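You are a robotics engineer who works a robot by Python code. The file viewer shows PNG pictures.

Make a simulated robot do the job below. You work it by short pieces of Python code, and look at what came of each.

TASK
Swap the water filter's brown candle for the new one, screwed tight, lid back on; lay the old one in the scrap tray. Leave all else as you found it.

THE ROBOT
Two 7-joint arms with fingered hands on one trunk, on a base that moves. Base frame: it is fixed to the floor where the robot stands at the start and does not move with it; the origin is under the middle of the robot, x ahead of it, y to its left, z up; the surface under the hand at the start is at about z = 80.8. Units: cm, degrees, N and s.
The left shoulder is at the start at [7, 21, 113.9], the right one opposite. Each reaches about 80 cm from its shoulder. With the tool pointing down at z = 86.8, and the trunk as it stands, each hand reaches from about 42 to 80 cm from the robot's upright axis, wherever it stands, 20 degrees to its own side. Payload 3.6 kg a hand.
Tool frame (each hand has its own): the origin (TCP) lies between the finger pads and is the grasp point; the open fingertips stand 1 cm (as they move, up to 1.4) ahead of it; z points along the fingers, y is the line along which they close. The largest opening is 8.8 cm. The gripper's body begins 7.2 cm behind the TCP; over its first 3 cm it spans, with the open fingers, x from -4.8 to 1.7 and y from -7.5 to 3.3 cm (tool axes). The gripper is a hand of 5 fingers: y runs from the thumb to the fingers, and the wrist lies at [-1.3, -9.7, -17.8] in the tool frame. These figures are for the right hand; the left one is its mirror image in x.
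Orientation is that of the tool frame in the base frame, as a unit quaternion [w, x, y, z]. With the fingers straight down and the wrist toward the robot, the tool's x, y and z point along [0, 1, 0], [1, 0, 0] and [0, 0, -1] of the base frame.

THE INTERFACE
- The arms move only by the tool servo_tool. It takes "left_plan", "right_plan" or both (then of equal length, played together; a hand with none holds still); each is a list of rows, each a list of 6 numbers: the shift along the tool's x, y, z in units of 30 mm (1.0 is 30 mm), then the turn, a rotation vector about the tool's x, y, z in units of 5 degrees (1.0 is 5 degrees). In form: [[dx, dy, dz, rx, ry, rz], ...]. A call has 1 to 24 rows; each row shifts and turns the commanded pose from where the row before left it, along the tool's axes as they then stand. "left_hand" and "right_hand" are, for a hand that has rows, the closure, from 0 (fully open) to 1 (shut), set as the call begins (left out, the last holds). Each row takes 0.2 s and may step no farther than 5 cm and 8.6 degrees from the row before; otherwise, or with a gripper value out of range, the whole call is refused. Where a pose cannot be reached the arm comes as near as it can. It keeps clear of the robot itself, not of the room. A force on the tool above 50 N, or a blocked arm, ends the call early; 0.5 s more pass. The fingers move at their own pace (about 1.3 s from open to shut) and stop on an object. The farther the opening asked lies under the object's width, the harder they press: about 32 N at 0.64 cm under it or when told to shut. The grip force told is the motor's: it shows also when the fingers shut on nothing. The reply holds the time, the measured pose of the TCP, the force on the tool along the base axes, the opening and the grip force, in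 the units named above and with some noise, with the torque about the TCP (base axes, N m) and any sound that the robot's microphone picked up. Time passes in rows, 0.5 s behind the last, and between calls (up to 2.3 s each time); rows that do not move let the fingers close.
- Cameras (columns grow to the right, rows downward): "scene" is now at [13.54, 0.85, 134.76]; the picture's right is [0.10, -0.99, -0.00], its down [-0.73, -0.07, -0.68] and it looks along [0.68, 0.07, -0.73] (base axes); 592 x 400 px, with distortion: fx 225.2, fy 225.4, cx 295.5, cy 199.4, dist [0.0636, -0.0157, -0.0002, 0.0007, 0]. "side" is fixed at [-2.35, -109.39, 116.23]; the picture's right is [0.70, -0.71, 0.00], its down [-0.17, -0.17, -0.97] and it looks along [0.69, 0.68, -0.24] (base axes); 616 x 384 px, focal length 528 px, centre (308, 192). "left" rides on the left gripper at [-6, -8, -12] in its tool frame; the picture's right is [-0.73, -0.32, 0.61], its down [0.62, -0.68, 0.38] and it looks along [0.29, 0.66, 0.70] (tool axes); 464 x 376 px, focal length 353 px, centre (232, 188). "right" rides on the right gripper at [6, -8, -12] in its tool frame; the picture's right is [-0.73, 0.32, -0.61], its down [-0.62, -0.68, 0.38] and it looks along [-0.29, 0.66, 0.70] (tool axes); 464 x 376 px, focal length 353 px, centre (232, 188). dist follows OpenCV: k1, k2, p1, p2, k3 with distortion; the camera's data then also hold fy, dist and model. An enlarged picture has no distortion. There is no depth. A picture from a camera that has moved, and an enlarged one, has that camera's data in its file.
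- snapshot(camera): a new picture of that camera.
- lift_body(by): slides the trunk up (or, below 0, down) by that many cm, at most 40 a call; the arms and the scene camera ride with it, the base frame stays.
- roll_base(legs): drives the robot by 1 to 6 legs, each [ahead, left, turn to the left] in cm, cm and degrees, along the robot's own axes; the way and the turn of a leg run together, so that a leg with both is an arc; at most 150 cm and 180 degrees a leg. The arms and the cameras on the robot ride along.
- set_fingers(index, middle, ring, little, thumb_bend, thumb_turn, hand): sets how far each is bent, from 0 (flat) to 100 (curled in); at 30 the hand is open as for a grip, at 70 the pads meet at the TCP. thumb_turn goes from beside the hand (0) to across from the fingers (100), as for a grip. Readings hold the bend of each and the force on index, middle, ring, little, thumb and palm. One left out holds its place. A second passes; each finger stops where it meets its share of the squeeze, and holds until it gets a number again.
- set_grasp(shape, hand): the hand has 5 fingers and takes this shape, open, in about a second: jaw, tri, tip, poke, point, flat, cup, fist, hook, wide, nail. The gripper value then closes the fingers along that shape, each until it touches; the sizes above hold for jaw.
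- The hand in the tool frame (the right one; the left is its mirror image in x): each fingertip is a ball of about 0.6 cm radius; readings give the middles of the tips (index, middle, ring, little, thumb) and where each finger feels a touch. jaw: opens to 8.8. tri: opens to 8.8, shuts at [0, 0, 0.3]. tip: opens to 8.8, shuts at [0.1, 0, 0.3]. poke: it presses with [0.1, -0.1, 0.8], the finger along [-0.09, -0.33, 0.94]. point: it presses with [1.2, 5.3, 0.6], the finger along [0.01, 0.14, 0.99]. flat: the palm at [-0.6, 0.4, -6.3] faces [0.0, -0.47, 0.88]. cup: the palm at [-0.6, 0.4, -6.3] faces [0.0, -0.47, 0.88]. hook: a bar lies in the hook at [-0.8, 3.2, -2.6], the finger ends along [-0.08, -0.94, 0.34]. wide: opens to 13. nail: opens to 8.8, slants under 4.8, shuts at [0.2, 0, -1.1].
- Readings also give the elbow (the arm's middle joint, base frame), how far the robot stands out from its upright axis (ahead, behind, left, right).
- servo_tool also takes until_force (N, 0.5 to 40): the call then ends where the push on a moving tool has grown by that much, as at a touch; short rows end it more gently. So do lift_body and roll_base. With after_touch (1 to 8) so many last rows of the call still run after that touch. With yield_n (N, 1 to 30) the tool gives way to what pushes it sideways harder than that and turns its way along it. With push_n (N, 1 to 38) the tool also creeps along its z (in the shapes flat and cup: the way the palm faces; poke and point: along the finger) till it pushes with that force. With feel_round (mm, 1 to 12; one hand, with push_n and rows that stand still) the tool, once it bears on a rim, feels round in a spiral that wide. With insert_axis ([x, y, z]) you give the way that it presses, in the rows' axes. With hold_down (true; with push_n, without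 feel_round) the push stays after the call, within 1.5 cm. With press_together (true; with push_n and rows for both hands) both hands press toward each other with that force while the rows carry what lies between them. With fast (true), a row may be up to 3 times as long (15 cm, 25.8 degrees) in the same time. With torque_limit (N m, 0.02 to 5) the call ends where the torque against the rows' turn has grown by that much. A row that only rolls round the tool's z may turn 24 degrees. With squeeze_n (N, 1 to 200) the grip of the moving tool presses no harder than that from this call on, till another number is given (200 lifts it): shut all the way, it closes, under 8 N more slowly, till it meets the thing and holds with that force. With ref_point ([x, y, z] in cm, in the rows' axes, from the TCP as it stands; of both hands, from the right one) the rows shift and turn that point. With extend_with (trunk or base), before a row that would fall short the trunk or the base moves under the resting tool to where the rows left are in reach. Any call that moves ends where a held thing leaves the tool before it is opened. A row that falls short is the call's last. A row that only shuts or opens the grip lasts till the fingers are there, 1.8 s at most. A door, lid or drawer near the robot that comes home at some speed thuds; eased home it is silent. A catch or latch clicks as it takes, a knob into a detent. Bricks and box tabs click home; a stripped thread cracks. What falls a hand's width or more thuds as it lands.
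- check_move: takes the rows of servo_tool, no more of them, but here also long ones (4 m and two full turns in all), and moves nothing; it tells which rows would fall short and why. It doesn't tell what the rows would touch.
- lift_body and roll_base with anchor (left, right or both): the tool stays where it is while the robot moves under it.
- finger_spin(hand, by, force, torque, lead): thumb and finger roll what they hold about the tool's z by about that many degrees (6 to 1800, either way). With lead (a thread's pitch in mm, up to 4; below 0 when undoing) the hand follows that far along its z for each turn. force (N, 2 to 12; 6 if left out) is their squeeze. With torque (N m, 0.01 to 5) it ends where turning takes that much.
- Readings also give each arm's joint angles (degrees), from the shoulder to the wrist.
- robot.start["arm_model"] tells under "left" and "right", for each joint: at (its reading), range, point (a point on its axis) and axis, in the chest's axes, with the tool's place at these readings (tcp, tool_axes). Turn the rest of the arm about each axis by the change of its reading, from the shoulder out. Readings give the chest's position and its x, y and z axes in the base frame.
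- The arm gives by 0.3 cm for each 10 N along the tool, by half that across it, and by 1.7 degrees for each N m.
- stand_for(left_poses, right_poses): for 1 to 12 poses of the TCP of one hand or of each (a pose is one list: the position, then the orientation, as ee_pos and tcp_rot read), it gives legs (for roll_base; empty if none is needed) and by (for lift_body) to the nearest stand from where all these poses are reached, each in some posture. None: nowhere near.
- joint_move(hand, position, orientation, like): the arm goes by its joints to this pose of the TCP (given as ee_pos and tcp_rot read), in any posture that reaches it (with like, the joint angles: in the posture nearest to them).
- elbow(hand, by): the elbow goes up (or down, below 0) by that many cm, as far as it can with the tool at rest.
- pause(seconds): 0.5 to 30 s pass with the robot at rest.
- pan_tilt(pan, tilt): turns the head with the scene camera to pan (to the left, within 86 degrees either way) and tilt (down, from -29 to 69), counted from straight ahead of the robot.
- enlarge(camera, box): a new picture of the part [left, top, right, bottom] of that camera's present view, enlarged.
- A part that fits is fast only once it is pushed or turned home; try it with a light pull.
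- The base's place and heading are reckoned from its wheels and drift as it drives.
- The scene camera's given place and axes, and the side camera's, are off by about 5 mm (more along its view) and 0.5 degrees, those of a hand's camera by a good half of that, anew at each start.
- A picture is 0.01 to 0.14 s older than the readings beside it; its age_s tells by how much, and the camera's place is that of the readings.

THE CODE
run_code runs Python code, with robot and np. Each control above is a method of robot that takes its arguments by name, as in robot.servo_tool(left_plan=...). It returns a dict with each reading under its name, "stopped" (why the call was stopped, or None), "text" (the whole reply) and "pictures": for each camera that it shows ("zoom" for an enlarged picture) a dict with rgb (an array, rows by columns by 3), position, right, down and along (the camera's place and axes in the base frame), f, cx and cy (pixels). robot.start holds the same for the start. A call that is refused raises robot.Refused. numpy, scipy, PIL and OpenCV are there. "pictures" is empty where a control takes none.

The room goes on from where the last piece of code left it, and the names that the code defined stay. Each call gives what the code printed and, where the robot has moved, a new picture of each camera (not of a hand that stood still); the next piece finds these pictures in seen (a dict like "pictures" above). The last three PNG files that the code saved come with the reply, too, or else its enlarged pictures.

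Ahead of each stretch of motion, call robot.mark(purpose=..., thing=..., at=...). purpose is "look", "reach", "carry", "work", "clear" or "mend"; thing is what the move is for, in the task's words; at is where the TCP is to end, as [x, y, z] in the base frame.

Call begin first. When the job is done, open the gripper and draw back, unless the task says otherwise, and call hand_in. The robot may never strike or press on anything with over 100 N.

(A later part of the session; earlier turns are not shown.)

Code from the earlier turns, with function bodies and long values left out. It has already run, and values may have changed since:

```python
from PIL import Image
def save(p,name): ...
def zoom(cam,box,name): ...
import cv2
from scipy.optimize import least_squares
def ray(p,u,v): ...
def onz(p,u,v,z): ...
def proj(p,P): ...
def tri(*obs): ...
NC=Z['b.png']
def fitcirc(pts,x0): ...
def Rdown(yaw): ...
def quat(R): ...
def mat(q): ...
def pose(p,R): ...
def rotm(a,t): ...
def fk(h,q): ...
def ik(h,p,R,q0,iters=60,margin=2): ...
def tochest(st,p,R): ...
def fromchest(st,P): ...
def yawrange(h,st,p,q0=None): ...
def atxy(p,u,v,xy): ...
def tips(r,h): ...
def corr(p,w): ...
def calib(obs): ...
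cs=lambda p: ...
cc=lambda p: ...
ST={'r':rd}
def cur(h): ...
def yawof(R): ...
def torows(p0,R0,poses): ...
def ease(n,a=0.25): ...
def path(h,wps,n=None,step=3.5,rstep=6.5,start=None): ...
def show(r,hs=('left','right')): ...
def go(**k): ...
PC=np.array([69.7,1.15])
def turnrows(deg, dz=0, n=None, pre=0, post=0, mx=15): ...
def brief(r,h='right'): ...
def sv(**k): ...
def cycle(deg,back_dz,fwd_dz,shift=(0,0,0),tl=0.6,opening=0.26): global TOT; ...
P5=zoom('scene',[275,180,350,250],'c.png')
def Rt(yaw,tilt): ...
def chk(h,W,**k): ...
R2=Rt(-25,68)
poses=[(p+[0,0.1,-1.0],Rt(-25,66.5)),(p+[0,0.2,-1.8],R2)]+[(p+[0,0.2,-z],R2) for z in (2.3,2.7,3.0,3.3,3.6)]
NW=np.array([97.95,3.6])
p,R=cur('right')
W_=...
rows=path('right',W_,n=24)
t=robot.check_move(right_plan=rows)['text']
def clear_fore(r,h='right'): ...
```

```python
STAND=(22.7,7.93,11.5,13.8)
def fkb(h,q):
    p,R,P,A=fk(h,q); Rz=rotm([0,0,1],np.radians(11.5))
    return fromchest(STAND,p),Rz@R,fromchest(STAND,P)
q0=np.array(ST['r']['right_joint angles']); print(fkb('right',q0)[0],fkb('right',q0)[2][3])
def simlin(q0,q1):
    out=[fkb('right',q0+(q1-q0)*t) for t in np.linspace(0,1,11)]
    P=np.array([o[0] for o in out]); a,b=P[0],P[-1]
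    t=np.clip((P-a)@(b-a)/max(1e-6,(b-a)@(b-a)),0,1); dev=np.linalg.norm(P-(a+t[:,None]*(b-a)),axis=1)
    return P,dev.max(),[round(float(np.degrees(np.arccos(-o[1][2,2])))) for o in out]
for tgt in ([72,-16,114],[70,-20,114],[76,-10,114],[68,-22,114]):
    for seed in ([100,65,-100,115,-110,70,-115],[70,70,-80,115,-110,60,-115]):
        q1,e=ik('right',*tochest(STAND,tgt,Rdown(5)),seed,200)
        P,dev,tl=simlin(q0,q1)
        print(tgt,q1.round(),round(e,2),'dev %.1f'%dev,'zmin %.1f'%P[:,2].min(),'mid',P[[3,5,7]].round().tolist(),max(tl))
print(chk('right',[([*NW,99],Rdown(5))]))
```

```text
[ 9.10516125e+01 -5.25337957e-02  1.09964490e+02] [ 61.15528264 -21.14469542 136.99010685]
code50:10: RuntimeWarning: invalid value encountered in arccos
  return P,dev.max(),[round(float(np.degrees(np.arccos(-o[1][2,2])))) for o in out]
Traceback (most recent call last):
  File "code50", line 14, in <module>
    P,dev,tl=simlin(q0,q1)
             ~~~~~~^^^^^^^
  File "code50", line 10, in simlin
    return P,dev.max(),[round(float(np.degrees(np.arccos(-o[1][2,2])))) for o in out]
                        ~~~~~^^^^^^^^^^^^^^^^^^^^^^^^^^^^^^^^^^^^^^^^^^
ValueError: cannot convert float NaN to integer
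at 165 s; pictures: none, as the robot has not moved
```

```python
def simlin(q0,q1):
    out=[fkb('right',q0+(q1-q0)*t) for t in np.linspace(0,1,11)]
    P=np.array([o[0] for o in out]); a,b=P[0],P[-1]
    t=np.clip((P-a)@(b-a)/max(1e-6,(b-a)@(b-a)),0,1); dev=np.linalg.norm(P-(a+t[:,None]*(b-a)),axis=1)
    return P,dev.max(),[round(float(np.degrees(np.arccos(np.clip(-o[1][2,2],-1,1))))) for o in out]
for tgt in ([72,-16,114],[70,-20,114],[76,-10,114],[68,-22,114]):
    for seed in ([100,65,-100,115,-110,70,-115],[70,70,-80,115,-110,60,-115]):
        q1,e=ik('right',*tochest(STAND,tgt,Rdown(5)),seed,200)
        P,dev,tl=simlin(q0,q1)
        print(tgt,q1.round(),round(e,2),'dev %.1f'%dev,'zmin %.1f'%P[:,2].min(),'mid',P[[3,5,7]].round().tolist(),max(tl))
print(chk('right',[([*NW,99],Rdown(5))]))
for W_ in ([([72,-16,111],Rdown(5)),([*NW,109],Rdown(5))],[([66,-22,110],Rdown(5)),([80,-14,108],Rdown(5)),([*NW,105],Rdown(5))]):
    print(chk('right',W_))
```

```text
[72, -16, 114] [ 106.   87.  -98.  131. -113.   73. -126.] 0.0 dev 25.5 zmin 110.0 mid [[85.0, -32.0, 125.0], [75.0, -40.0, 121.0], [73.0, -34.0, 114.0]] 18
[72, -16, 114] [  82.   87.  -73.  131. -113.   74. -127.] 0.0 dev 22.2 zmin 110.0 mid [[86.0, -28.0, 123.0], [78.0, -36.0, 121.0], [74.0, -32.0, 115.0]] 16
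[70, -20, 114] [ 107.   96.  -97.  133. -110.   72. -134.] 0.0 dev 23.6 zmin 110.0 mid [[85.0, -31.0, 127.0], [75.0, -41.0, 124.0], [70.0, -37.0, 116.0]] 21
[70, -20, 114] [  81.   97.  -73.  133. -110.   69. -133.] 0.02 dev 20.3 zmin 110.0 mid [[86.0, -27.0, 124.0], [78.0, -36.0, 123.0], [72.0, -34.0, 118.0]] 18
[76, -10, 114] [ 105.   72.  -99.  124. -115.   73. -118.] 0.01 dev 30.4 zmin 110.0 mid [[85.0, -34.0, 123.0], [77.0, -40.0, 117.0], [76.0, -29.0, 110.0]] 14
[76, -10, 114] [  85.   72.  -76.  124. -118.   79. -121.] 0.0 dev 28.1 zmin 110.0 mid [[86.0, -32.0, 122.0], [78.0, -38.0, 118.0], [76.0, -30.0, 112.0]] 13
[68, -22, 114] [ 108.  103.  -96.  135. -109.   72. -139.] 0.0 dev 23.3 zmin 110.0 mid [[85.0, -30.0, 128.0], [74.0, -41.0, 126.0], [69.0, -38.0, 118.0]] 22
[68, -22, 114] [  80.  103.  -73.  135. -107.   66. -137.] 0.0 dev 20.2 zmin 110.0 mid [[86.0, -25.0, 124.0], [78.0, -35.0, 124.0], [71.0, -35.0, 119.0]] 19
['right hand would fall short: row 1 (row 1: joint 1, 2 at its end (1 is at the shoulder); short by 12.8 cm and 0.0 degrees; another posture of the arm reaches the last pose; with extend_with the robot looks for a place from which the rows are in reach)']
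['right hand would fall short: row 2 (row 2: joint 1, 2 at its end (1 is at the shoulder); short by 7.4 cm and 0.0 degrees; another posture of the arm reaches the last pose; with extend_with the robot looks for a place from which the rows are in reach)']
['right hand would fall short: row 3 (row 3: joint 1, 2 at its end (1 is at the shoulder); short by 8.7 cm and 0.0 degrees; another posture of the arm reaches the last pose; with extend_with the robot looks for a place from which the rows are in reach)']
at 165 s; pictures: scene, side
```

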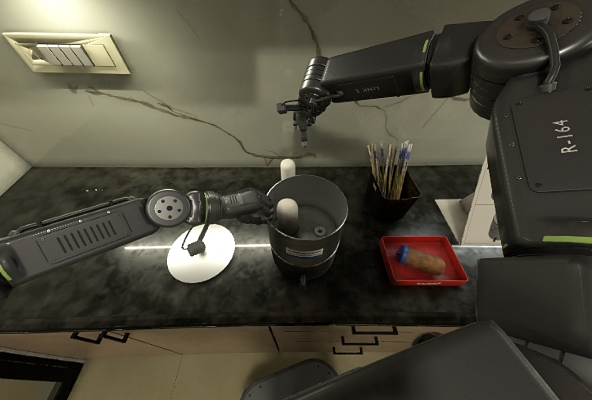

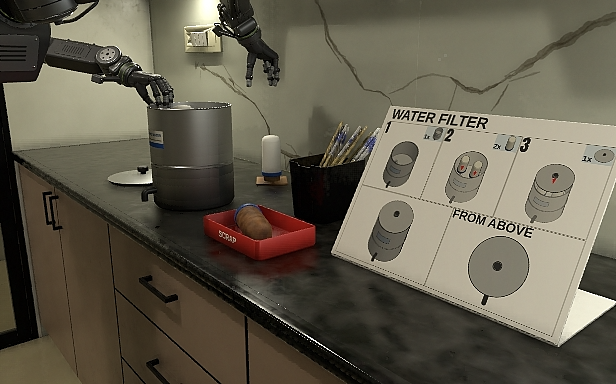

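```python
robot.mark(purpose='mend',thing='arm posture, to reach the new candle',at=[71,-18,114])
rows=path('right',[([82,-8,113.5],Rdown(5)),([71,-18,114],Rdown(5))])
print(robot.check_move(right_plan=rows)['text'].split('\n')[0])
r=go(right_plan=rows)
q0=np.array(r['right_joint angles'])
for tgt in ([76,-11,114],[80,-7,114],[84,-4,114],[90,0,114]):
    for seed in ([100,65,-100,115,-110,70,-115],[80,60,-85,105,-110,60,-115]):
        q1,e=ik('right',*tochest(STAND,tgt,Rdown(5)),seed,200)
        P,dev,tl=simlin(q0,q1)
        print(tgt,q1.round(),round(e,2),'dev %.1f'%dev,'zmin %.1f'%P[:,2].min(),'mid',P[[3,5,7]].round().tolist(),max(tl))
```

```text
every row is in reach
t 168.4 stopped: None
right [71.14, -18.2, 113.91] yaw 4.9 z [ 0.008  0.    -1.   ] F [0.6, 1.0, -0.6] M [0.0, 0.0, 0.05] w 7.49 g 0.2 ff [0.0, 0.0, 0.0, 0.0, 0.0, 0.0] q [-29.2, 85.7, 40.0, 132.9, -113.1, 74.7, -131.4] elb [41.48, -41.27, 126.57]
  >> left_touch: [[-0.71, 0.65, -1.0], [0.81, 0.11, 0.19], [2.38, 0.59, -0.2], [3.62, 1.08, -0.69], [0.01, -0.3, 0.41]]
  >> right joints allow a turn about the tool's z of: [90.0, -20.0]
[76, -11, 114] [ 105.   74.  -99.  124. -115.   73. -119.] 0.01 dev 2.3 zmin 112.3 mid [[72.0, -16.0, 113.0], [73.0, -13.0, 112.0], [74.0, -11.0, 113.0]] 8
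[76, -11, 114] [  91.   74.  -83.  124. -116.   76. -121.] 0.0 dev 1.7 zmin 112.4 mid [[72.0, -17.0, 113.0], [73.0, -14.0, 112.0], [74.0, -12.0, 113.0]] 7
[80, -7, 114] [ 103.   63.  -99.  114. -115.   72. -117.] 0.0 dev 3.6 zmin 110.9 mid [[73.0, -16.0, 112.0], [75.0, -12.0, 111.0], [76.0, -7.0, 111.0]] 14
[80, -7, 114] [  92.   63.  -85.  114. -118.   77. -120.] 0.02 dev 3.0 zmin 111.1 mid [[73.0, -17.0, 112.0], [75.0, -13.0, 111.0], [77.0, -9.0, 111.0]] 12
[84, -4, 114] [ 102.   54.  -99.  104. -115.   70. -118.] 0.02 dev 4.9 zmin 109.5 mid [[74.0, -16.0, 111.0], [76.0, -11.0, 110.0], [79.0, -5.0, 110.0]] 19
[84, -4, 114] [  92.   54.  -85.  104. -118.   76. -121.] 0.0 dev 4.5 zmin 109.7 mid [[74.0, -17.0, 111.0], [77.0, -13.0, 110.0], [79.0, -8.0, 110.0]] 16
[90, 0, 114] [ 100.   41.  -98.   85. -112.   66. -124.] 0.0 dev 7.6 zmin 106.7 mid [[75.0, -17.0, 109.0], [79.0, -10.0, 107.0], [83.0, -2.0, 107.0]] 26
[90, 0, 114] [  92.   41.  -86.   85. -118.   72. -127.] 0.0 dev 7.4 zmin 106.9 mid [[76.0, -19.0, 109.0], [80.0, -13.0, 107.0], [83.0, -5.0, 107.0]] 23
at 168 s; pictures: scene, right, side
```

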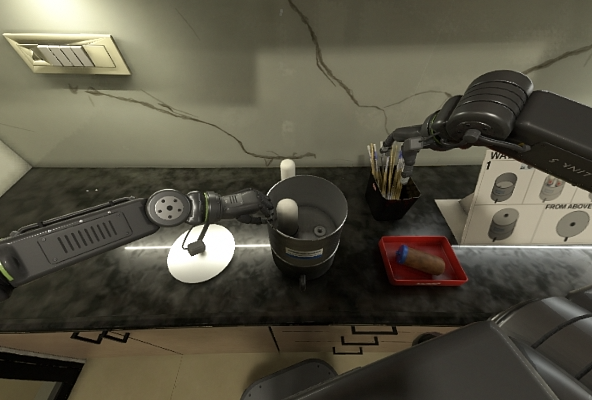

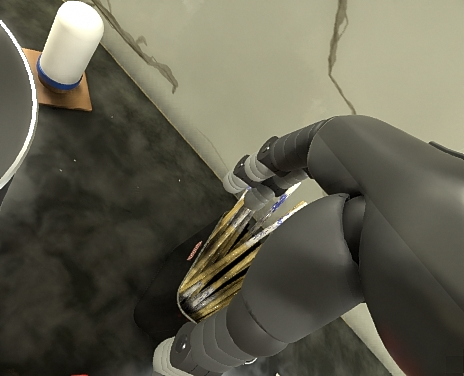

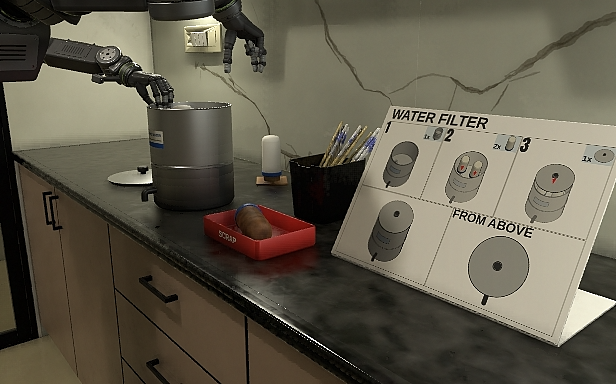

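```python
robot.mark(purpose='reach',thing='new candle',at=[97.95,3.6,92])
r=robot.joint_move(hand='right',position=[80,-7,114],orientation=quat(Rdown(5)),like=[100,63,-96,114,-116,73,-118]); ST['r']=r; show(r,['right'])
rows=path('right',[([93,0.8,109],Rdown(5)),([*NW,99],Rdown(5))])
t=robot.check_move(right_plan=rows)['text'];print(t)
if 'every row' in t and r['stopped'] is None and r['right_joint angles'][0]>60:
    r=go(right_plan=rows)
    print(clear_fore(r))
    D14=zoom('side',[130,20,330,200],'a.png')
    R8=zoom('right',[20,100,360,376],'b.png')
    print(proj(R8,[[*NW,92.2]]))
```

```text
t 171.9 stopped: None
right [79.92, -7.01, 114.11] yaw 5.0 z [ 0.001  0.001 -1.   ] F [0.3, -0.9, -0.5] M [-0.04, -0.03, 0.03] w 7.49 g 0.1 ff [0.0, 0.0, 0.1, 0.1, 0.1, 0.0] q [97.3, 63.8, -91.1, 115.7, -117.1, 74.5, -117.9] elb [54.34, -33.48, 129.81]
  >> left_touch: [[-0.62, 0.81, -1.01], [0.81, 0.14, 0.19], [2.54, 0.65, -0.14], [3.51, 1.15, -0.85], [0.04, -0.44, 0.44]]
every row is in reach
right fingertips at the last pose, as now bent (base frame): [[102.2, 4.7, 98.4], [102.5, 3.3, 98.5], [97.6, 1.4, 103.5], [97.6, 0.5, 104.0], [93.6, 3.2, 98.6]]
t 174.5 stopped: None
right [97.9, 3.4, 98.87] yaw 4.9 z [-0.001 -0.001 -1.   ] F [0.3, 0.3, 0.4] M [-0.04, 0.02, -0.01] w 7.49 g 0.0 ff [0.0, 0.0, 0.0, 0.0, 0.0, 0.0] q [82.3, 21.5, -97.6, 48.0, -114.7, 48.2, -134.4] elb [64.12, -13.85, 123.25]
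  >> left_touch: [[-0.57, 0.82, -1.01], [0.93, 0.08, 0.13], [2.36, 0.67, -0.22], [3.61, 1.07, -0.67], [-0.02, -0.3, 0.5]]
  >> right joints allow a turn about the tool's z of: [40.0, -20.0]
(array([ 88.4,   1.3, 116.7]), np.float64(13.48208711003225))
[[180.82075519 247.88865276]]
at 175 s; pictures: scene, right, side, a.png, b.png
```

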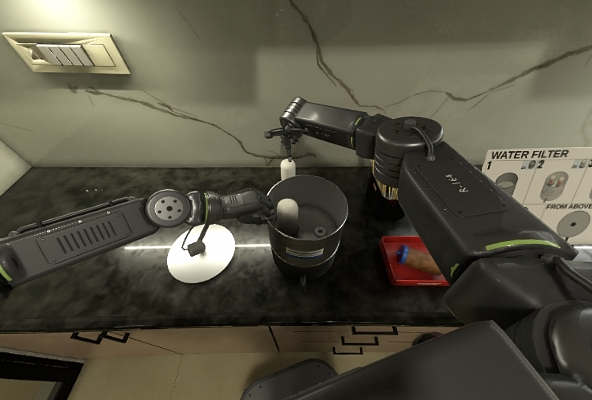

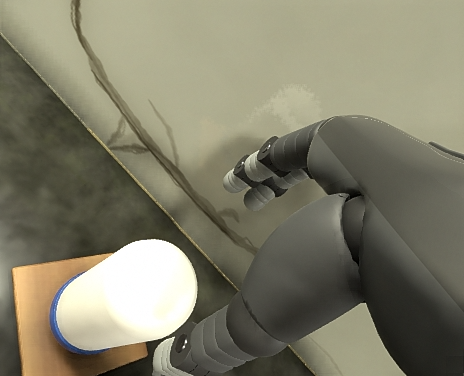

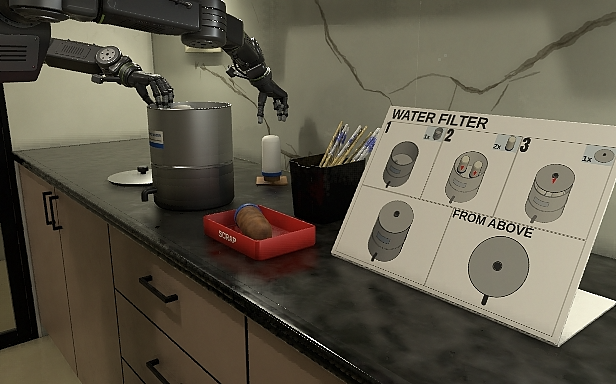

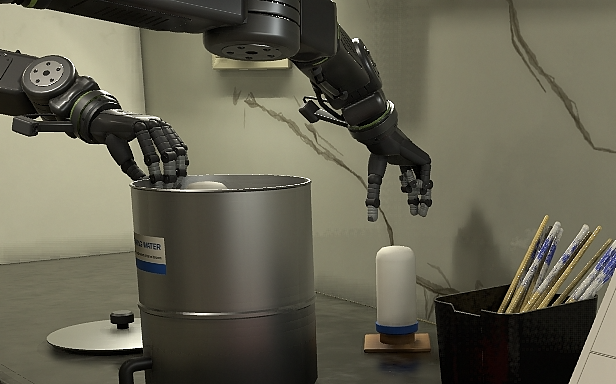

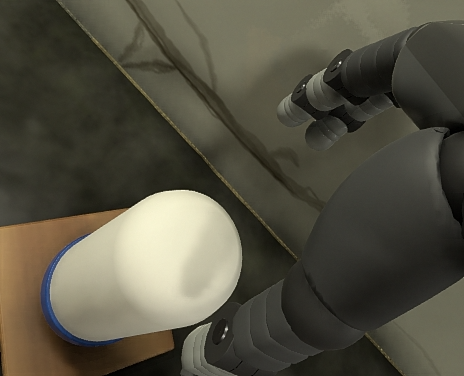

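```python
print(onz(R8,179,253,92.2),onz(R8,179+5,253+1,92.2),tri((R8,179+5,253+1),(cs(NC),300,102)))
D15=zoom('side',[235,85,310,165],'a.png')
print(proj(cs(D15),tips(r,'right')).round(0),proj(cs(D15),[[*NW,94.5],[*NW,92.2]]).round(0))
q0=np.array(r['right_joint angles']);p0=fkb('right',q0)[0]
q1,e=ik('right',*tochest(STAND,p0+[0,0,-6.9],fkb('right',q0)[1]),q0,100)
P0=fkb('right',q0)[2];P1_=fkb('right',q1)[2];print(q1.round(),P0[[3,5]].round(1),P1_[[3,5]].round(1))
th=np.linspace(0,2*np.pi,180);C=np.c_[PC[0]+10.2*np.cos(th),PC[1]+10.2*np.sin(th),np.full(180,105.1)]
for P in (P0,P1_):
    S=P[5]+np.linspace(0,1,60)[:,None]*(P[4]-P[5]);d=np.linalg.norm(S[:,None]-C[None],axis=2);i,j=np.unravel_index(d.argmin(),d.shape);print(d.min(),S[i].round(1),C[j].round(1))
S9=zoom('scene',[255,85,405,186],'b.png')
D16=zoom('side',[170,0,300,120],'c.png')
print(proj(cs(D16),P0[[3,4,5]]).round(),proj(cc(S9),P0[[3,4,5]]).round())
```

```text
[97.72906909  3.54577952 92.2       ] [97.8324809   3.34207382 92.2       ] (array([97.78162752,  3.37605986, 92.27711453]), [0.02, 0.02])
[[341. 170.]
 [359. 171.]
 [319.  92.]
 [328.  85.]
 [250. 181.]] [[300. 244.]
 [301. 282.]]
[  75.   16.  -98.   36. -115.   40. -138.] [[ 63.9 -13.9 123.4]
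 [ 88.    1.4 117.3]] [[ 63.2 -11.  119.6]
 [ 88.    1.4 110.4]]
13.985318140343997 [ 84.2  -1.6 118.3] [ 79.7  -0.6 105.1]
8.017779793036624 [ 82.9  -1.8 112.4] [ 79.7  -1.  105.1]
[[201.  69.]
 [282. 106.]
 [345. 171.]] [[591. 269.]
 [438. 190.]
 [165. 121.]]
at 175 s; pictures: a.png, b.png, c.png
```

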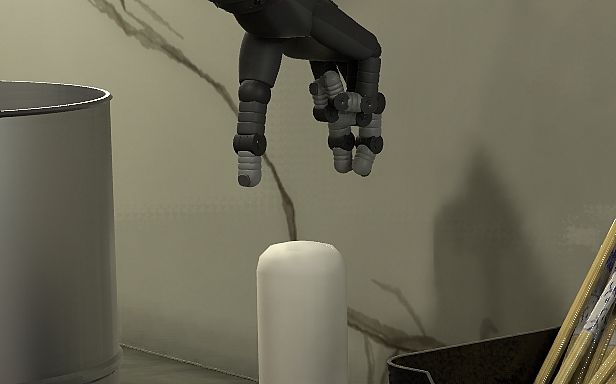

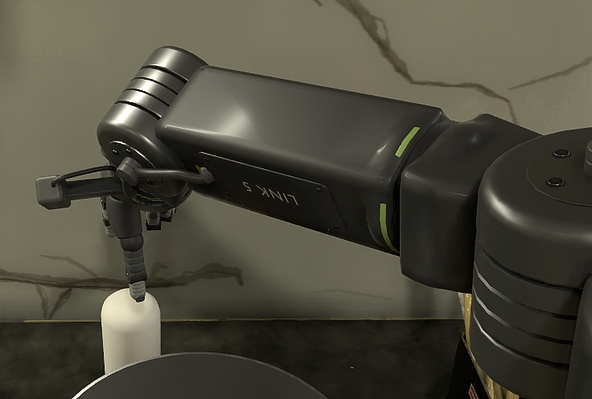

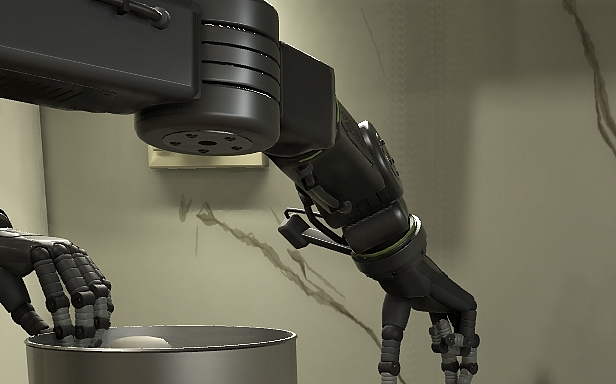

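```python
robot.mark(purpose='reach',thing='new candle',at=[97.8,3.4,92.05])
r=go(right_plan=path('right',[([97.82,3.42,92.05],Rdown(5))],n=6),until_force=5)
print(clear_fore(r))
if r['stopped'] is None:
    r=go(right_plan=[[0]*6]*4,right_hand=1.0)
    print(r['right_fingertips'])
D15=zoom('side',[225,95,320,195],'a.png')
R9=zoom('right',[60,100,400,376],'b.png')
```

```text
t 177.8 stopped: None
right [98.0, 3.68, 92.05] yaw 4.9 z [-0.001 -0.001 -1.   ] F [-0.4, 0.7, 0.4] M [0.02, 0.02, 0.03] w 7.49 g 0.0 ff [0.1, 0.1, 0.0, 0.1, 0.1, 0.0] q [74.9, 15.6, -98.0, 36.0, -114.6, 40.3, -137.3] elb [63.47, -10.85, 119.39]
  >> left_touch: [[-0.57, 0.74, -1.06], [1.18, 0.15, 0.11], [2.36, 0.55, -0.19], [3.8, 1.11, -0.57], [0.11, -0.43, 0.45]]
  >> right joints allow a turn about the tool's z of: [20.0, -10.0]
(array([ 88.5,   1.6, 109.9]), np.float64(7.597634569832176))
t 180.2 stopped: None
right [98.0, 3.7, 92.04] yaw 4.9 z [-0.001 -0.001 -1.   ] F [-0.5, -0.2, -0.2] M [0.01, 0.05, 0.03] w 3.62 g 31.8 ff [16.3, 15.7, 0.1, 0.0, 31.5, 0.1] q [74.9, 15.5, -98.0, 35.9, -114.6, 40.3, -137.4] elb [63.47, -10.85, 119.39]
  >> left_mean force: [-1.69, -2.9, 2.99]
  >> left_touch: [[-0.55, 0.71, -0.96], [1.21, 0.08, 0.2], [2.42, 0.6, -0.2], [3.78, 1.13, -0.56], [0.03, -0.38, 0.26]]
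  >> right_mean force: [0.14, 0.22, 0.12]
  >> right_touch: [[0.61, 2.44, 0.37], [-0.76, 2.52, 0.28], -, -, [0.05, -2.7, 0.32]]
  >> right joints allow a turn about the tool's z of: [20.0, -10.0]
[[0.61, 2.74, 0.28], [-0.93, 2.83, 0.29], [-2.1, -0.56, -5.14], [-2.92, -0.74, -5.67], [0.13, -3.1, 0.3]]
at 180 s; pictures: scene, right, side, a.png, b.png
```

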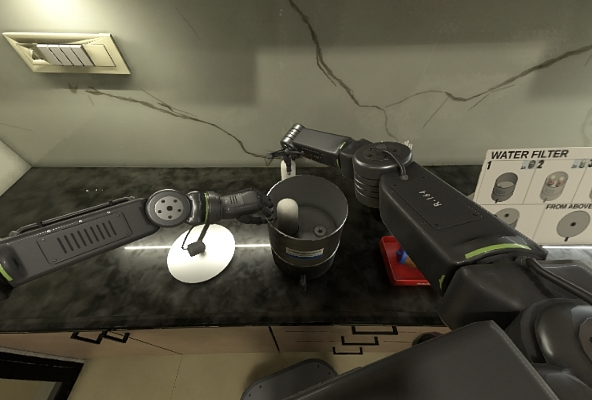

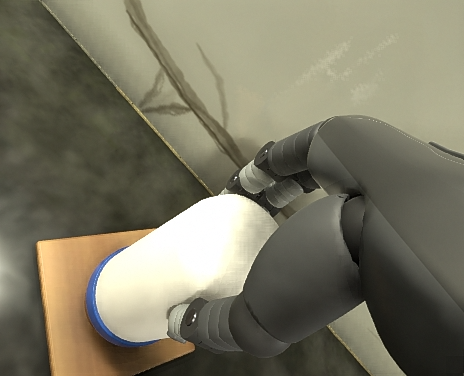

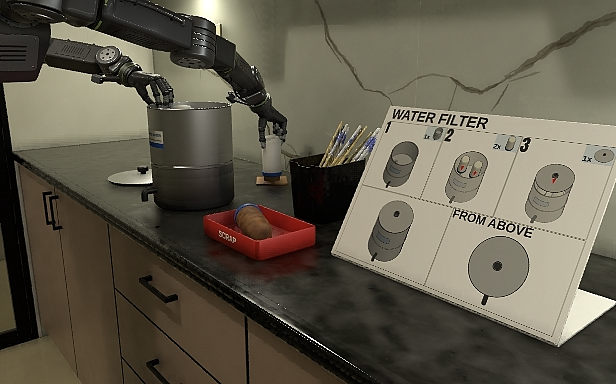

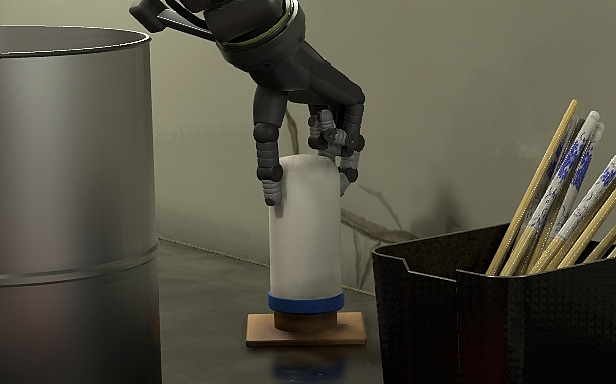

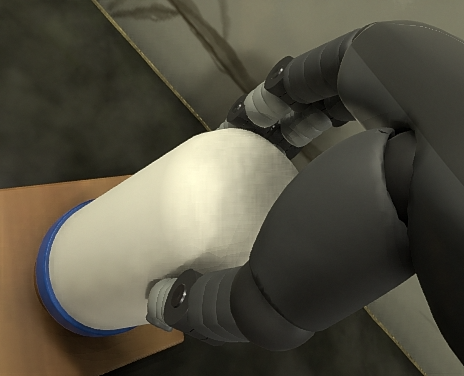

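```python
p,R=cur('right')
SK=np.array([69.05,-3.15])
up=[(p+[0,0,z],R) for z in (0.4,1.1,2.2)]
W_=[([97,3.3,103],Rdown(5)),([92,2,116.5],Rdown(8)),([80,-0.7,118.7],Rdown(15)),([*SK,118.3],Rdown(25))]
rows=torows(p,R,up)+path('right',W_,n=19,start=up[-1])
t=robot.check_move(right_plan=rows)['text'];print(t)
for ye in (50,55,60):
  print(ye,chk('right',[up[-1]]+W_+[([*SK,110],Rdown(40)),([*SK,104],Rdown(ye)),([*SK,103],Rdown(0)),([*SK,103],Rdown(-30)),([*SK,103],Rdown(-50)),([*SK,103],Rdown(-60))]))
if 'every row' in t:
    robot.mark(purpose='carry',thing='new candle',at=[69.05,-3.15,103.2])
    r=go(right_plan=rows)
    D17=zoom('side',[150,30,240,120],'a.png')
    P9=zoom('scene',[270,120,360,250],'b.png')
    R10=zoom('right',[0,150,280,376],'c.png')
```

```text
every row is in reach
right fingertips at the last pose, as now bent (base frame): [[71.2, -1.6, 117.9], [71.9, -2.9, 117.9], [69.3, -5.5, 123.3], [69.6, -6.3, 123.9], [66.1, -4.5, 117.9]]
50 ['every row is in reach']
55 ['every row is in reach']
60 ['every row is in reach']
t 185.2 stopped: None
right [69.14, -3.2, 118.2] yaw 25.2 z [ 0.002  0.006 -1.   ] F [-0.4, 0.3, -2.8] M [0.0, 0.01, 0.01] w 3.49 g 31.6 ff [15.6, 15.7, 0.0, 0.0, 30.1, 0.1] q [110.1, 70.0, -93.5, 135.1, -103.8, 73.1, -125.2] elb [51.37, -36.21, 132.3]
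  >> left_touch: [[-0.52, 0.67, -1.03], [0.9, 0.11, 0.15], [2.44, 0.54, -0.2], [3.6, 1.0, -0.69], [0.0, -0.38, 0.34]]
  >> right_touch: [[0.56, 2.36, 0.32], [-0.75, 2.48, 0.27], -, -, [-0.05, -2.82, 0.28]]
  >> right joints allow a turn about the tool's z of: [100.0, -30.0]
at 185 s; pictures: scene, right, side, a.png, b.png, c.png
```

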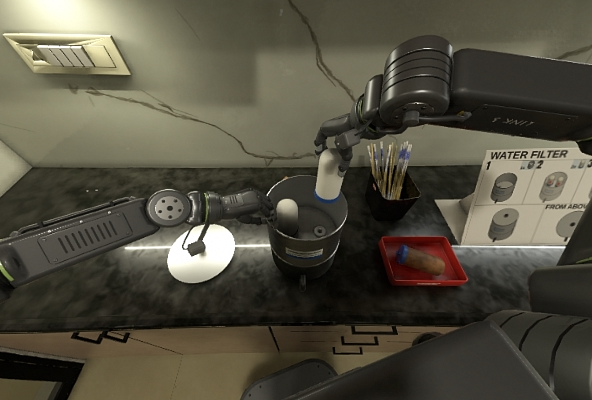

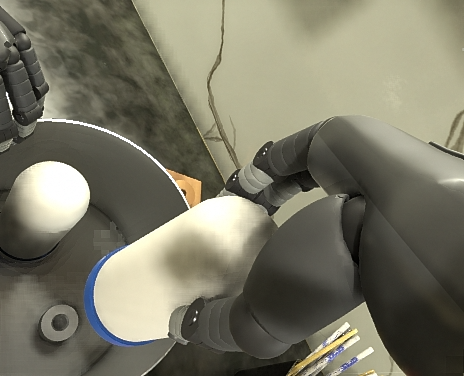

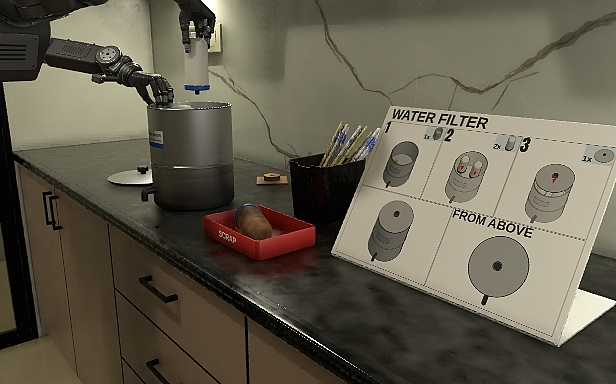

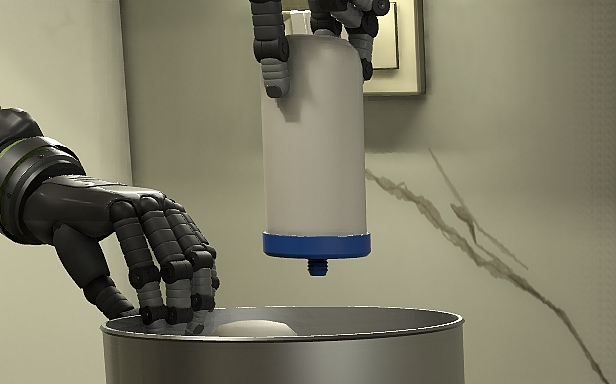

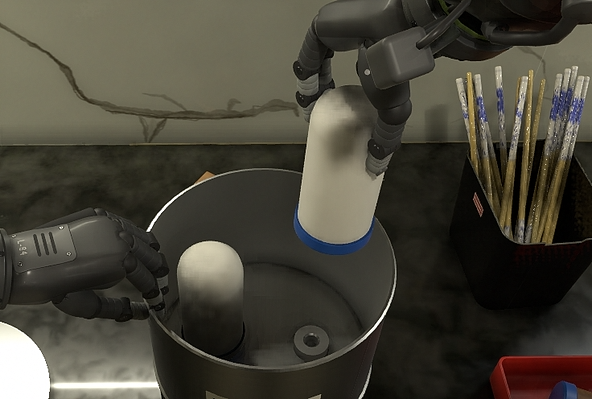

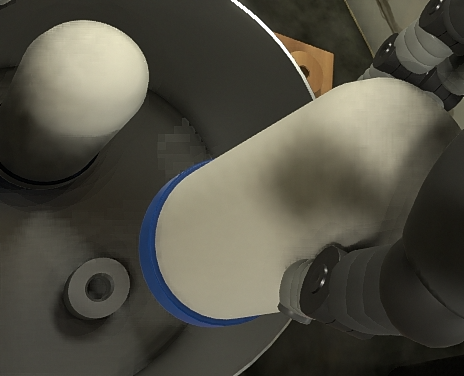

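```python
HOV=r
E1=zoom('scene',[300,140,360,210],'a.png')
E2=zoom('scene',[300,215,345,246],'b.png')
E3=zoom('right',[30,235,180,357],'c.png')
E4=robot.enlarge(camera='side',box=[172,32,222,100])['pictures']['zoom']
im=np.hstack([E4['rgb'],np.pad(E3['rgb'],((0,8),(0,0),(0,0)))]); Image.fromarray(im.astype('uint8')).save('c.png')
```

```text
at 185 s; pictures: a.png, b.png, c.png
```

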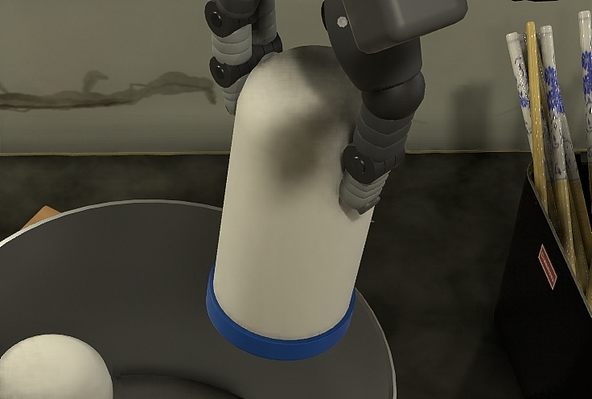

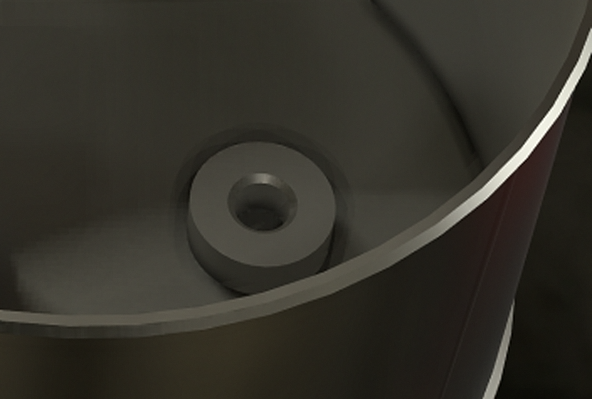

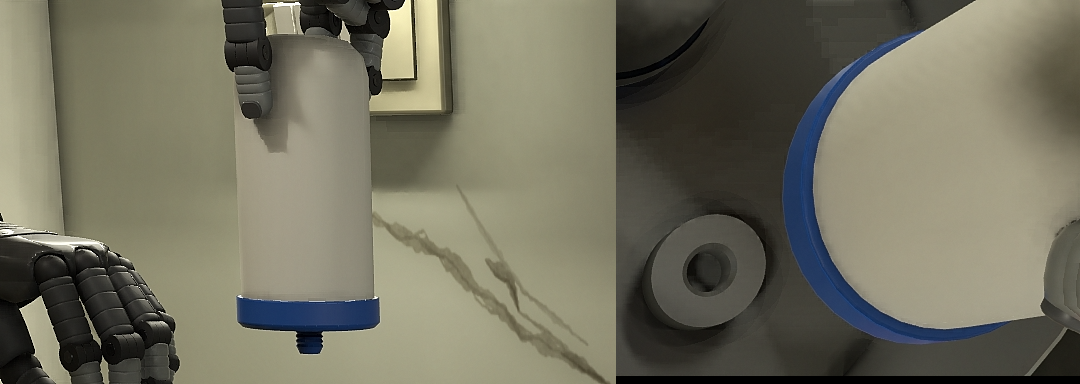

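```python
from scipy.spatial import ConvexHull
def hull_d(q,uv):
    h=ConvexHull(q); return np.max(h.equations[:,:2]@np.array(uv,float)+h.equations[:,2])
th=np.linspace(0,2*np.pi,120,endpoint=False)
def cyl(x,rad,z0,z1):
    a=np.array([x[3],x[4],1.]);a/=np.linalg.norm(a);e1=np.cross([0,1,0],a);e1/=np.linalg.norm(e1);e2=np.cross(a,e1)
    c=rad*(np.outer(np.cos(th),e1)+np.outer(np.sin(th),e2))+x[:3]
    return np.r_[c+z0*a,c+z1*a]
OBS={'scene':(cc(E1),[(206,303),(212,325),(240,349),(283,360),(325,350),(350,328),(357,300)],[(235.5,115),(215,285),(372,225),(354,290)]),
 'side':(cs(E4),[(237,310),(380,310),(308,332),(270,331),(350,330)],[(236,125),(243,290),(369.5,110),(373,290)]),
 'right':(E3,[(167,190),(184,118),(234,62),(184,265),(234,322),(299,344)],[(359,0),(310,28),(424,317)])}
def fitc(keys):
    def res(x):
        out=[]
        for k in keys:
            p,ring,body=OBS[k]; sc_=((x[:3]-p['position'])@p['along'])/p['f']
            q=proj(p,cyl(x,x[5],0,1.15)); out+=[hull_d(q,uv)*sc_ for uv in ring]
            q=proj(p,cyl(x,x[6],0,10)); out+=[hull_d(q,uv)*sc_ for uv in body]
        return np.r_[out,(x[5]-2.95)*.5,(x[6]-2.75)*.5]
    s=least_squares(res,[69.1,-3.2,108.9,0,0,2.95,2.75]); return s.x.round(3),np.abs(s.fun).max().round(2)
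for ks in (['scene','side'],['right','side'],['scene','side','right']): print(ks,fitc(ks))
print('socket scene',onz(cc(E2),262,204,93.1),'right',onz(E3,708-616,270.5,93.1),tri((cc(E2),262,204),(E3,92,270.5)))
print('stub tip',atxy(cs(E4),310,354,(69.1,-3.3)))
print(cur('right')[0])
```

```text
['scene', 'side'] (array([ 6.89830e+01, -3.48100e+00,  1.08919e+02,  1.20000e-02,
       -1.80000e-02,  2.95300e+00,  2.69300e+00]), np.float64(0.12))
['right', 'side'] (array([ 6.88420e+01, -3.46000e+00,  1.08765e+02,  5.40000e-02,
        1.70000e-02,  3.09200e+00,  2.72100e+00]), np.float64(0.35))
['scene', 'side', 'right'] (array([ 6.88400e+01, -3.40200e+00,  1.08941e+02,  3.00000e-02,
       -2.70000e-02,  3.03800e+00,  2.73100e+00]), np.float64(0.33))
socket scene [68.70031831 -3.1138448  93.1       ] right [68.35454681 -2.90631589 93.1       ] (array([68.07999769, -2.882458  , 94.15349701]), [0.02, 0.02])
stub tip [ 69.09  -3.29 107.81]
[ 69.14  -3.2  118.2 ]
at 185 s; pictures: none, as the robot has not moved
```

```python
def bluepts(p,box):
    im=np.asarray(p['rgb']).astype(int); x0,y0,x1,y1=box
    m=(im[...,2]-im[...,0]>18)&(im[...,2]>im[...,1]+6); mm=np.zeros_like(m); mm[y0:y1,x0:x1]=m[y0:y1,x0:x1]
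    return mm
out=[]
for p,c,z in ((P5,(69.2,-3.15),93.75),(P5,(68.7,-3.11),93.75)):
    im=cv2.resize(np.ascontiguousarray(p['rgb']).astype('uint8'),None,fx=2,fy=2,interpolation=cv2.INTER_CUBIC)
    im=np.clip(im.astype(float)*1.8,0,255).astype('uint8')
    x=np.array([*c,z,0,0])
    for q in proj(cc(p),np.r_[cyl(x,2.95,0,1.15),cyl(x,2.7,9.5,9.5),cyl(x,1.5,11.54,11.54)]): cv2.circle(im,(int(round(q[0]*2+.5)),int(round(q[1]*2+.5))),1,(255,255,0),-1)
    out.append(im[150:720,480:960])
Image.fromarray(np.hstack(out)).save('a.png')
```

```text
at 185 s; pictures: a.png
```

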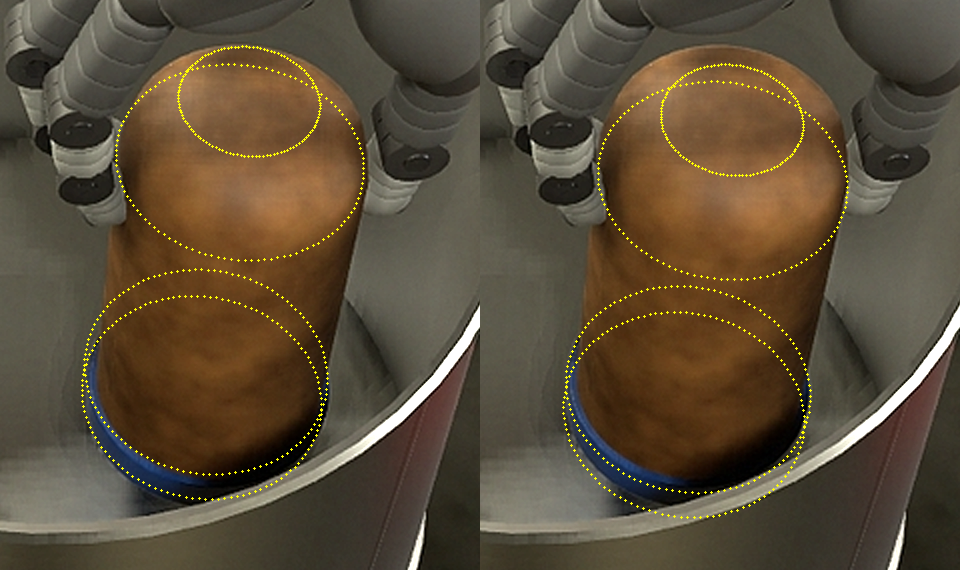

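```python
AX=np.array([69.13,-3.19]); OFF=np.array([-0.17,-0.2,0])
def tcp_for(yaw,z): R=Rdown(yaw); return np.r_[AX,z]-R@OFF,R
rows=path('right',[tcp_for(38,112),tcp_for(55,104.3)],n=10)
print(robot.check_move(right_plan=rows)['text'].split('\n')[0])
robot.mark(purpose='carry',thing='new candle',at=[69.1,-2.95,103.1])
r=go(right_plan=rows+[[0]*6]*2)
print(tcp_for(55,104.3)[0])
P10=zoom('scene',[275,180,350,250],'b.png')
R11=zoom('right',[60,160,260,376],'c.png')
def overlay(p,c,z,name,crop=(150,720,440,960)):
    im=cv2.resize(np.ascontiguousarray(p['rgb']).astype('uint8'),None,fx=2,fy=2,interpolation=cv2.INTER_CUBIC)
    im=np.clip(im.astype(float)*1.4,0,255).astype('uint8')
    x=np.array([*c,z,0,0])
    for q in proj(cc(p),np.r_[cyl(x,2.95,0,1.15),cyl(x,2.7,9.5,9.5),cyl(x,1.5,11.54,11.54)]): cv2.circle(im,(int(round(q[0]*2+.5)),int(round(q[1]*2+.5))),1,(255,0,0),-1)
    Image.fromarray(im[crop[0]:crop[1],crop[2]:crop[3]]).save(name)
overlay(P10,(69.08,-3.22),cur('right')[0][2]-9.28,'a.png')
```

```text
every row is in reach
t 188.3 stopped: None
right [69.0, -3.27, 104.21] yaw 54.7 z [ 0.003 -0.003 -1.   ] F [0.3, -0.3, -2.7] M [0.02, -0.01, -0.03] w 3.49 g 32.4 ff [15.8, 16.4, 0.0, 0.0, 31.0, 0.1] q [93.5, 73.4, -105.7, 129.0, -108.4, 44.1, -161.9] elb [50.18, -36.87, 127.75]
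  >> left_mean force: [-1.01, -0.98, 2.85]
  >> left_touch: [[-0.64, 0.74, -0.99], [0.88, 0.09, 0.12], [2.53, 0.58, -0.22], [3.68, 1.14, -0.82], [0.01, -0.37, 0.32]]
  >> right_mean force: [0.01, 0.07, -2.46]
  >> right_touch: [[0.59, 2.36, 0.23], [-0.73, 2.52, 0.31], -, -, [0.02, -2.7, 0.3]]
  >> right joints allow a turn about the tool's z of: [160.0, 0.0]
[ 69.10545944  -2.9286616  104.3       ]
at 188 s; pictures: scene, right, side, b.png, c.png, a.png
```

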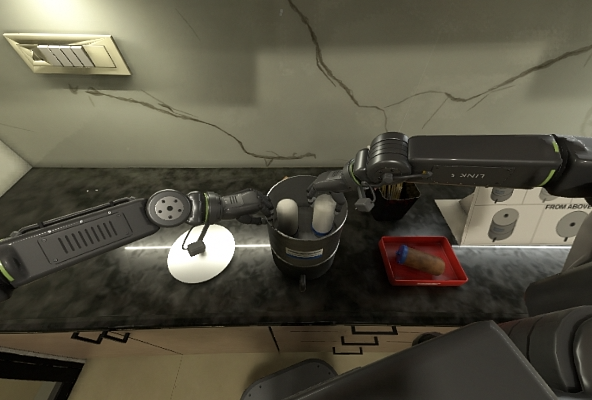

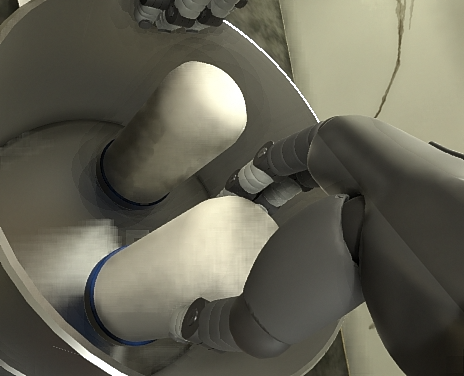

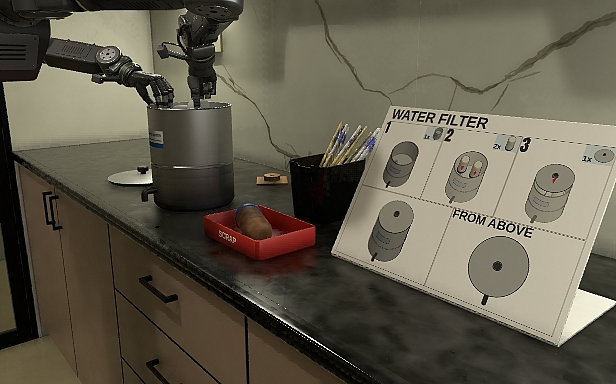

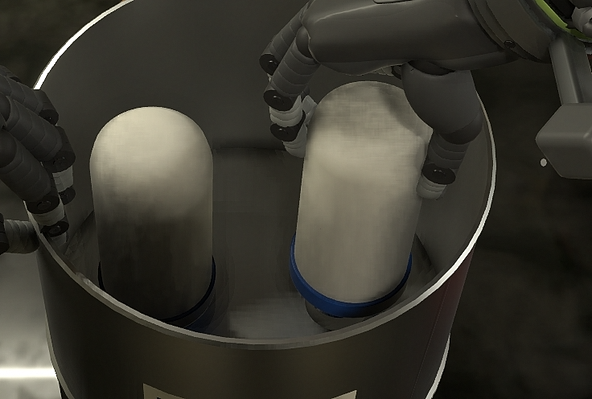

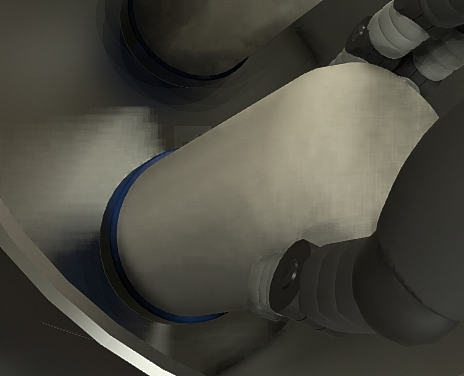

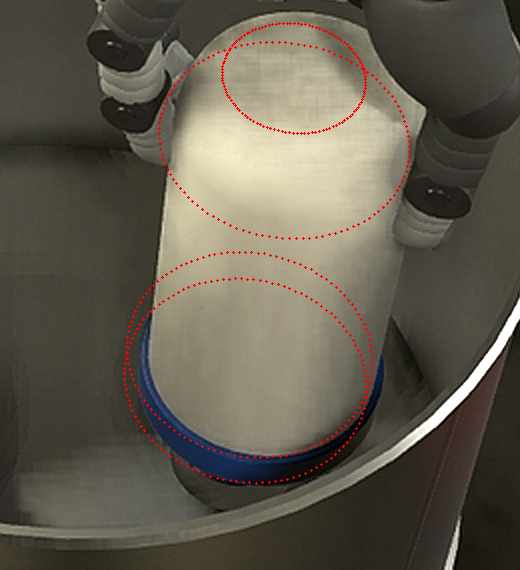

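```python
p,R=cur('right')
d=np.array([0.07,0.31,0])
poses=[(p+d+[0,0,-0.15],R)]+[(p+d+[0,0,-z],R) for z in (0.4,0.6,0.8,1.0,1.15,1.3,1.45,1.6,1.75,1.9)]
r=sv(right_plan=torows(p,R,poses),until_force=4)
P10=zoom('scene',[275,180,350,250],'b.png')
D11=zoom('side',[150,75,240,131],'c.png')
overlay(P10,(69.08,-3.22),cur('right')[0][2]-9.28,'a.png')
```

```text
t 190.8 stopped in row 10 (right hand): the force on the tool changed by as much as was asked; the commanded pose now lies on the row's line, as far along as the tool got [68.99, -2.69, 103.01] yaw 54.7 z [ 0.006 -0.002 -1.   ] F [0.7, -0.3, -0.2] None M [0.03, -0.04, 0.04] g 32.1 [15.7, 16.1, 0.0, 0.1, 31.0, 0.0] [[0.65, 2.36, 0.28], [-0.68, 2.48, 0.31], None, None, [-0.08, -2.73, 0.24]] q [91.5, 72.2, -106.1, 128.5, -111.5, 42.8, -159.9] | L [-1.4, -1.3, 0.4] [0.18, -0.03, -0.18]
at 191 s; pictures: scene, right, side, b.png, c.png, a.png
```

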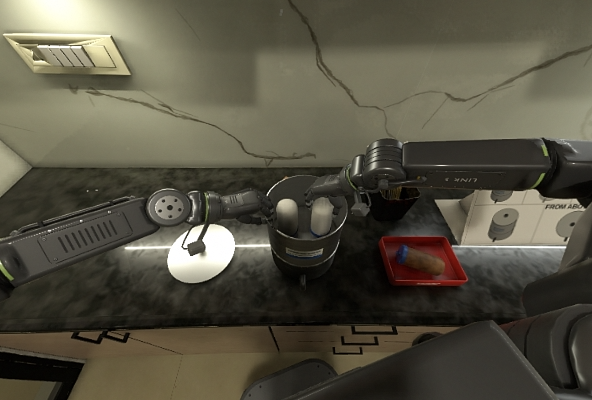

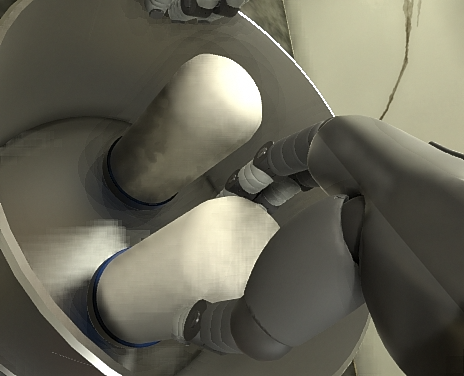

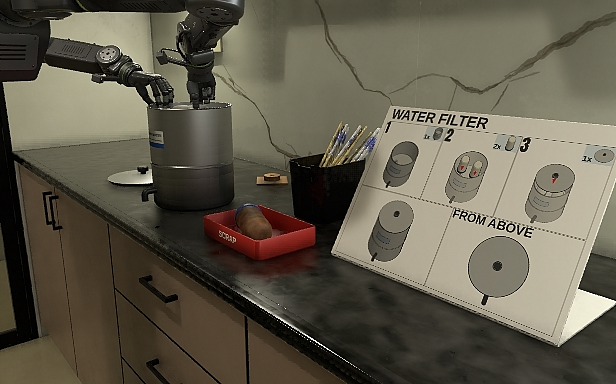

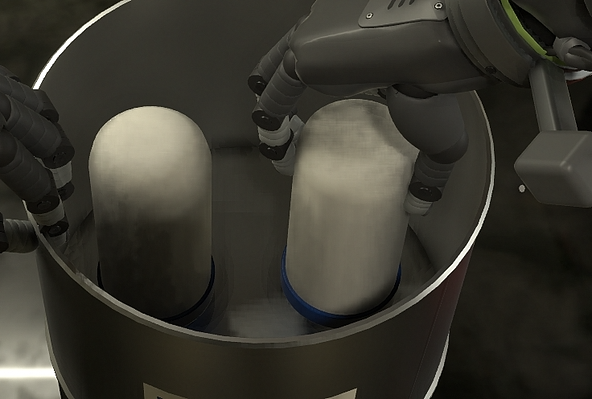

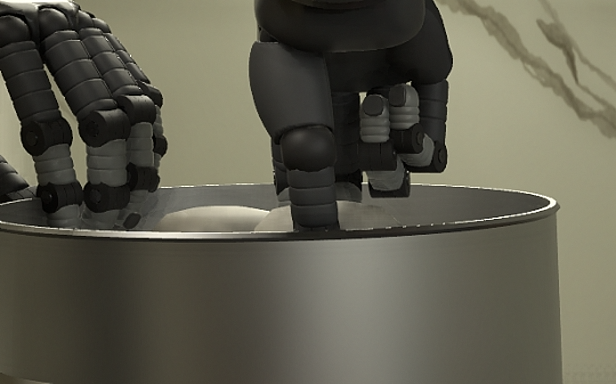

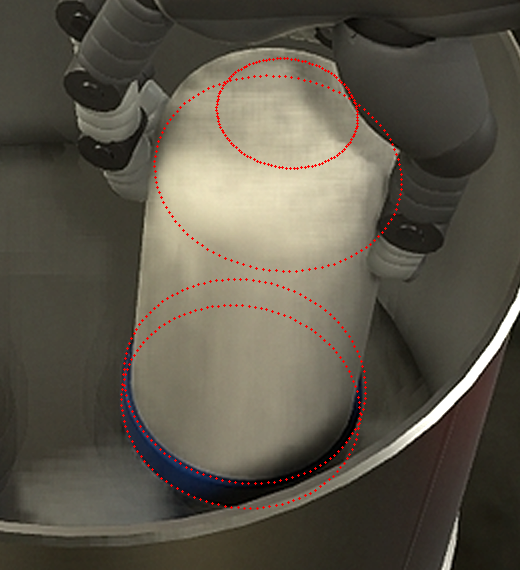

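```python
p,R=cur('right')
print(chk('right',[(p,Rdown(y)) for y in (0,-30,-60,-30,0,30,55,0,-60,0,55)]))
robot.mark(purpose='work',thing='new candle',at=[69.15,-3.2,102.9])
s=R.T@np.array([0.1,-0.15,0])/3
rows=[[float(s[0]),float(s[1]),0,0,0,0],[0]*6]+turnrows(-110,0,n=14,post=2)
r=sv(right_plan=rows,push_n=4,ref_point=[-0.17,-0.2,0],torque_limit=0.3)
IN=54.7-yawof(cur('right')[1]); print(IN)
P10=zoom('scene',[275,180,350,250],'b.png')
D11=zoom('side',[150,75,240,131],'c.png')
```

```text
['every row is in reach']
t 194.6 None [69.59, -3.1, 102.95] yaw -55.2 z [ 0.003 -0.003 -1.   ] F [3.9, 3.8, 1.5] [3.66, 3.68, 1.72] M [0.01, 0.01, -0.02] g 31.5 [15.5, 15.9, 0.0, 0.0, 32.3, 0.0] [[0.65, 2.38, 0.28], [-0.77, 2.44, 0.32], None, None, [0.02, -2.78, 0.16]] q [119.6, 26.8, -138.3, 123.5, -101.5, 82.1, -22.8] | L [-1.5, -4.5, 0.5] [0.17, -0.04, -0.21]
109.89631428657464
at 195 s; pictures: scene, right, side, b.png, c.png
```

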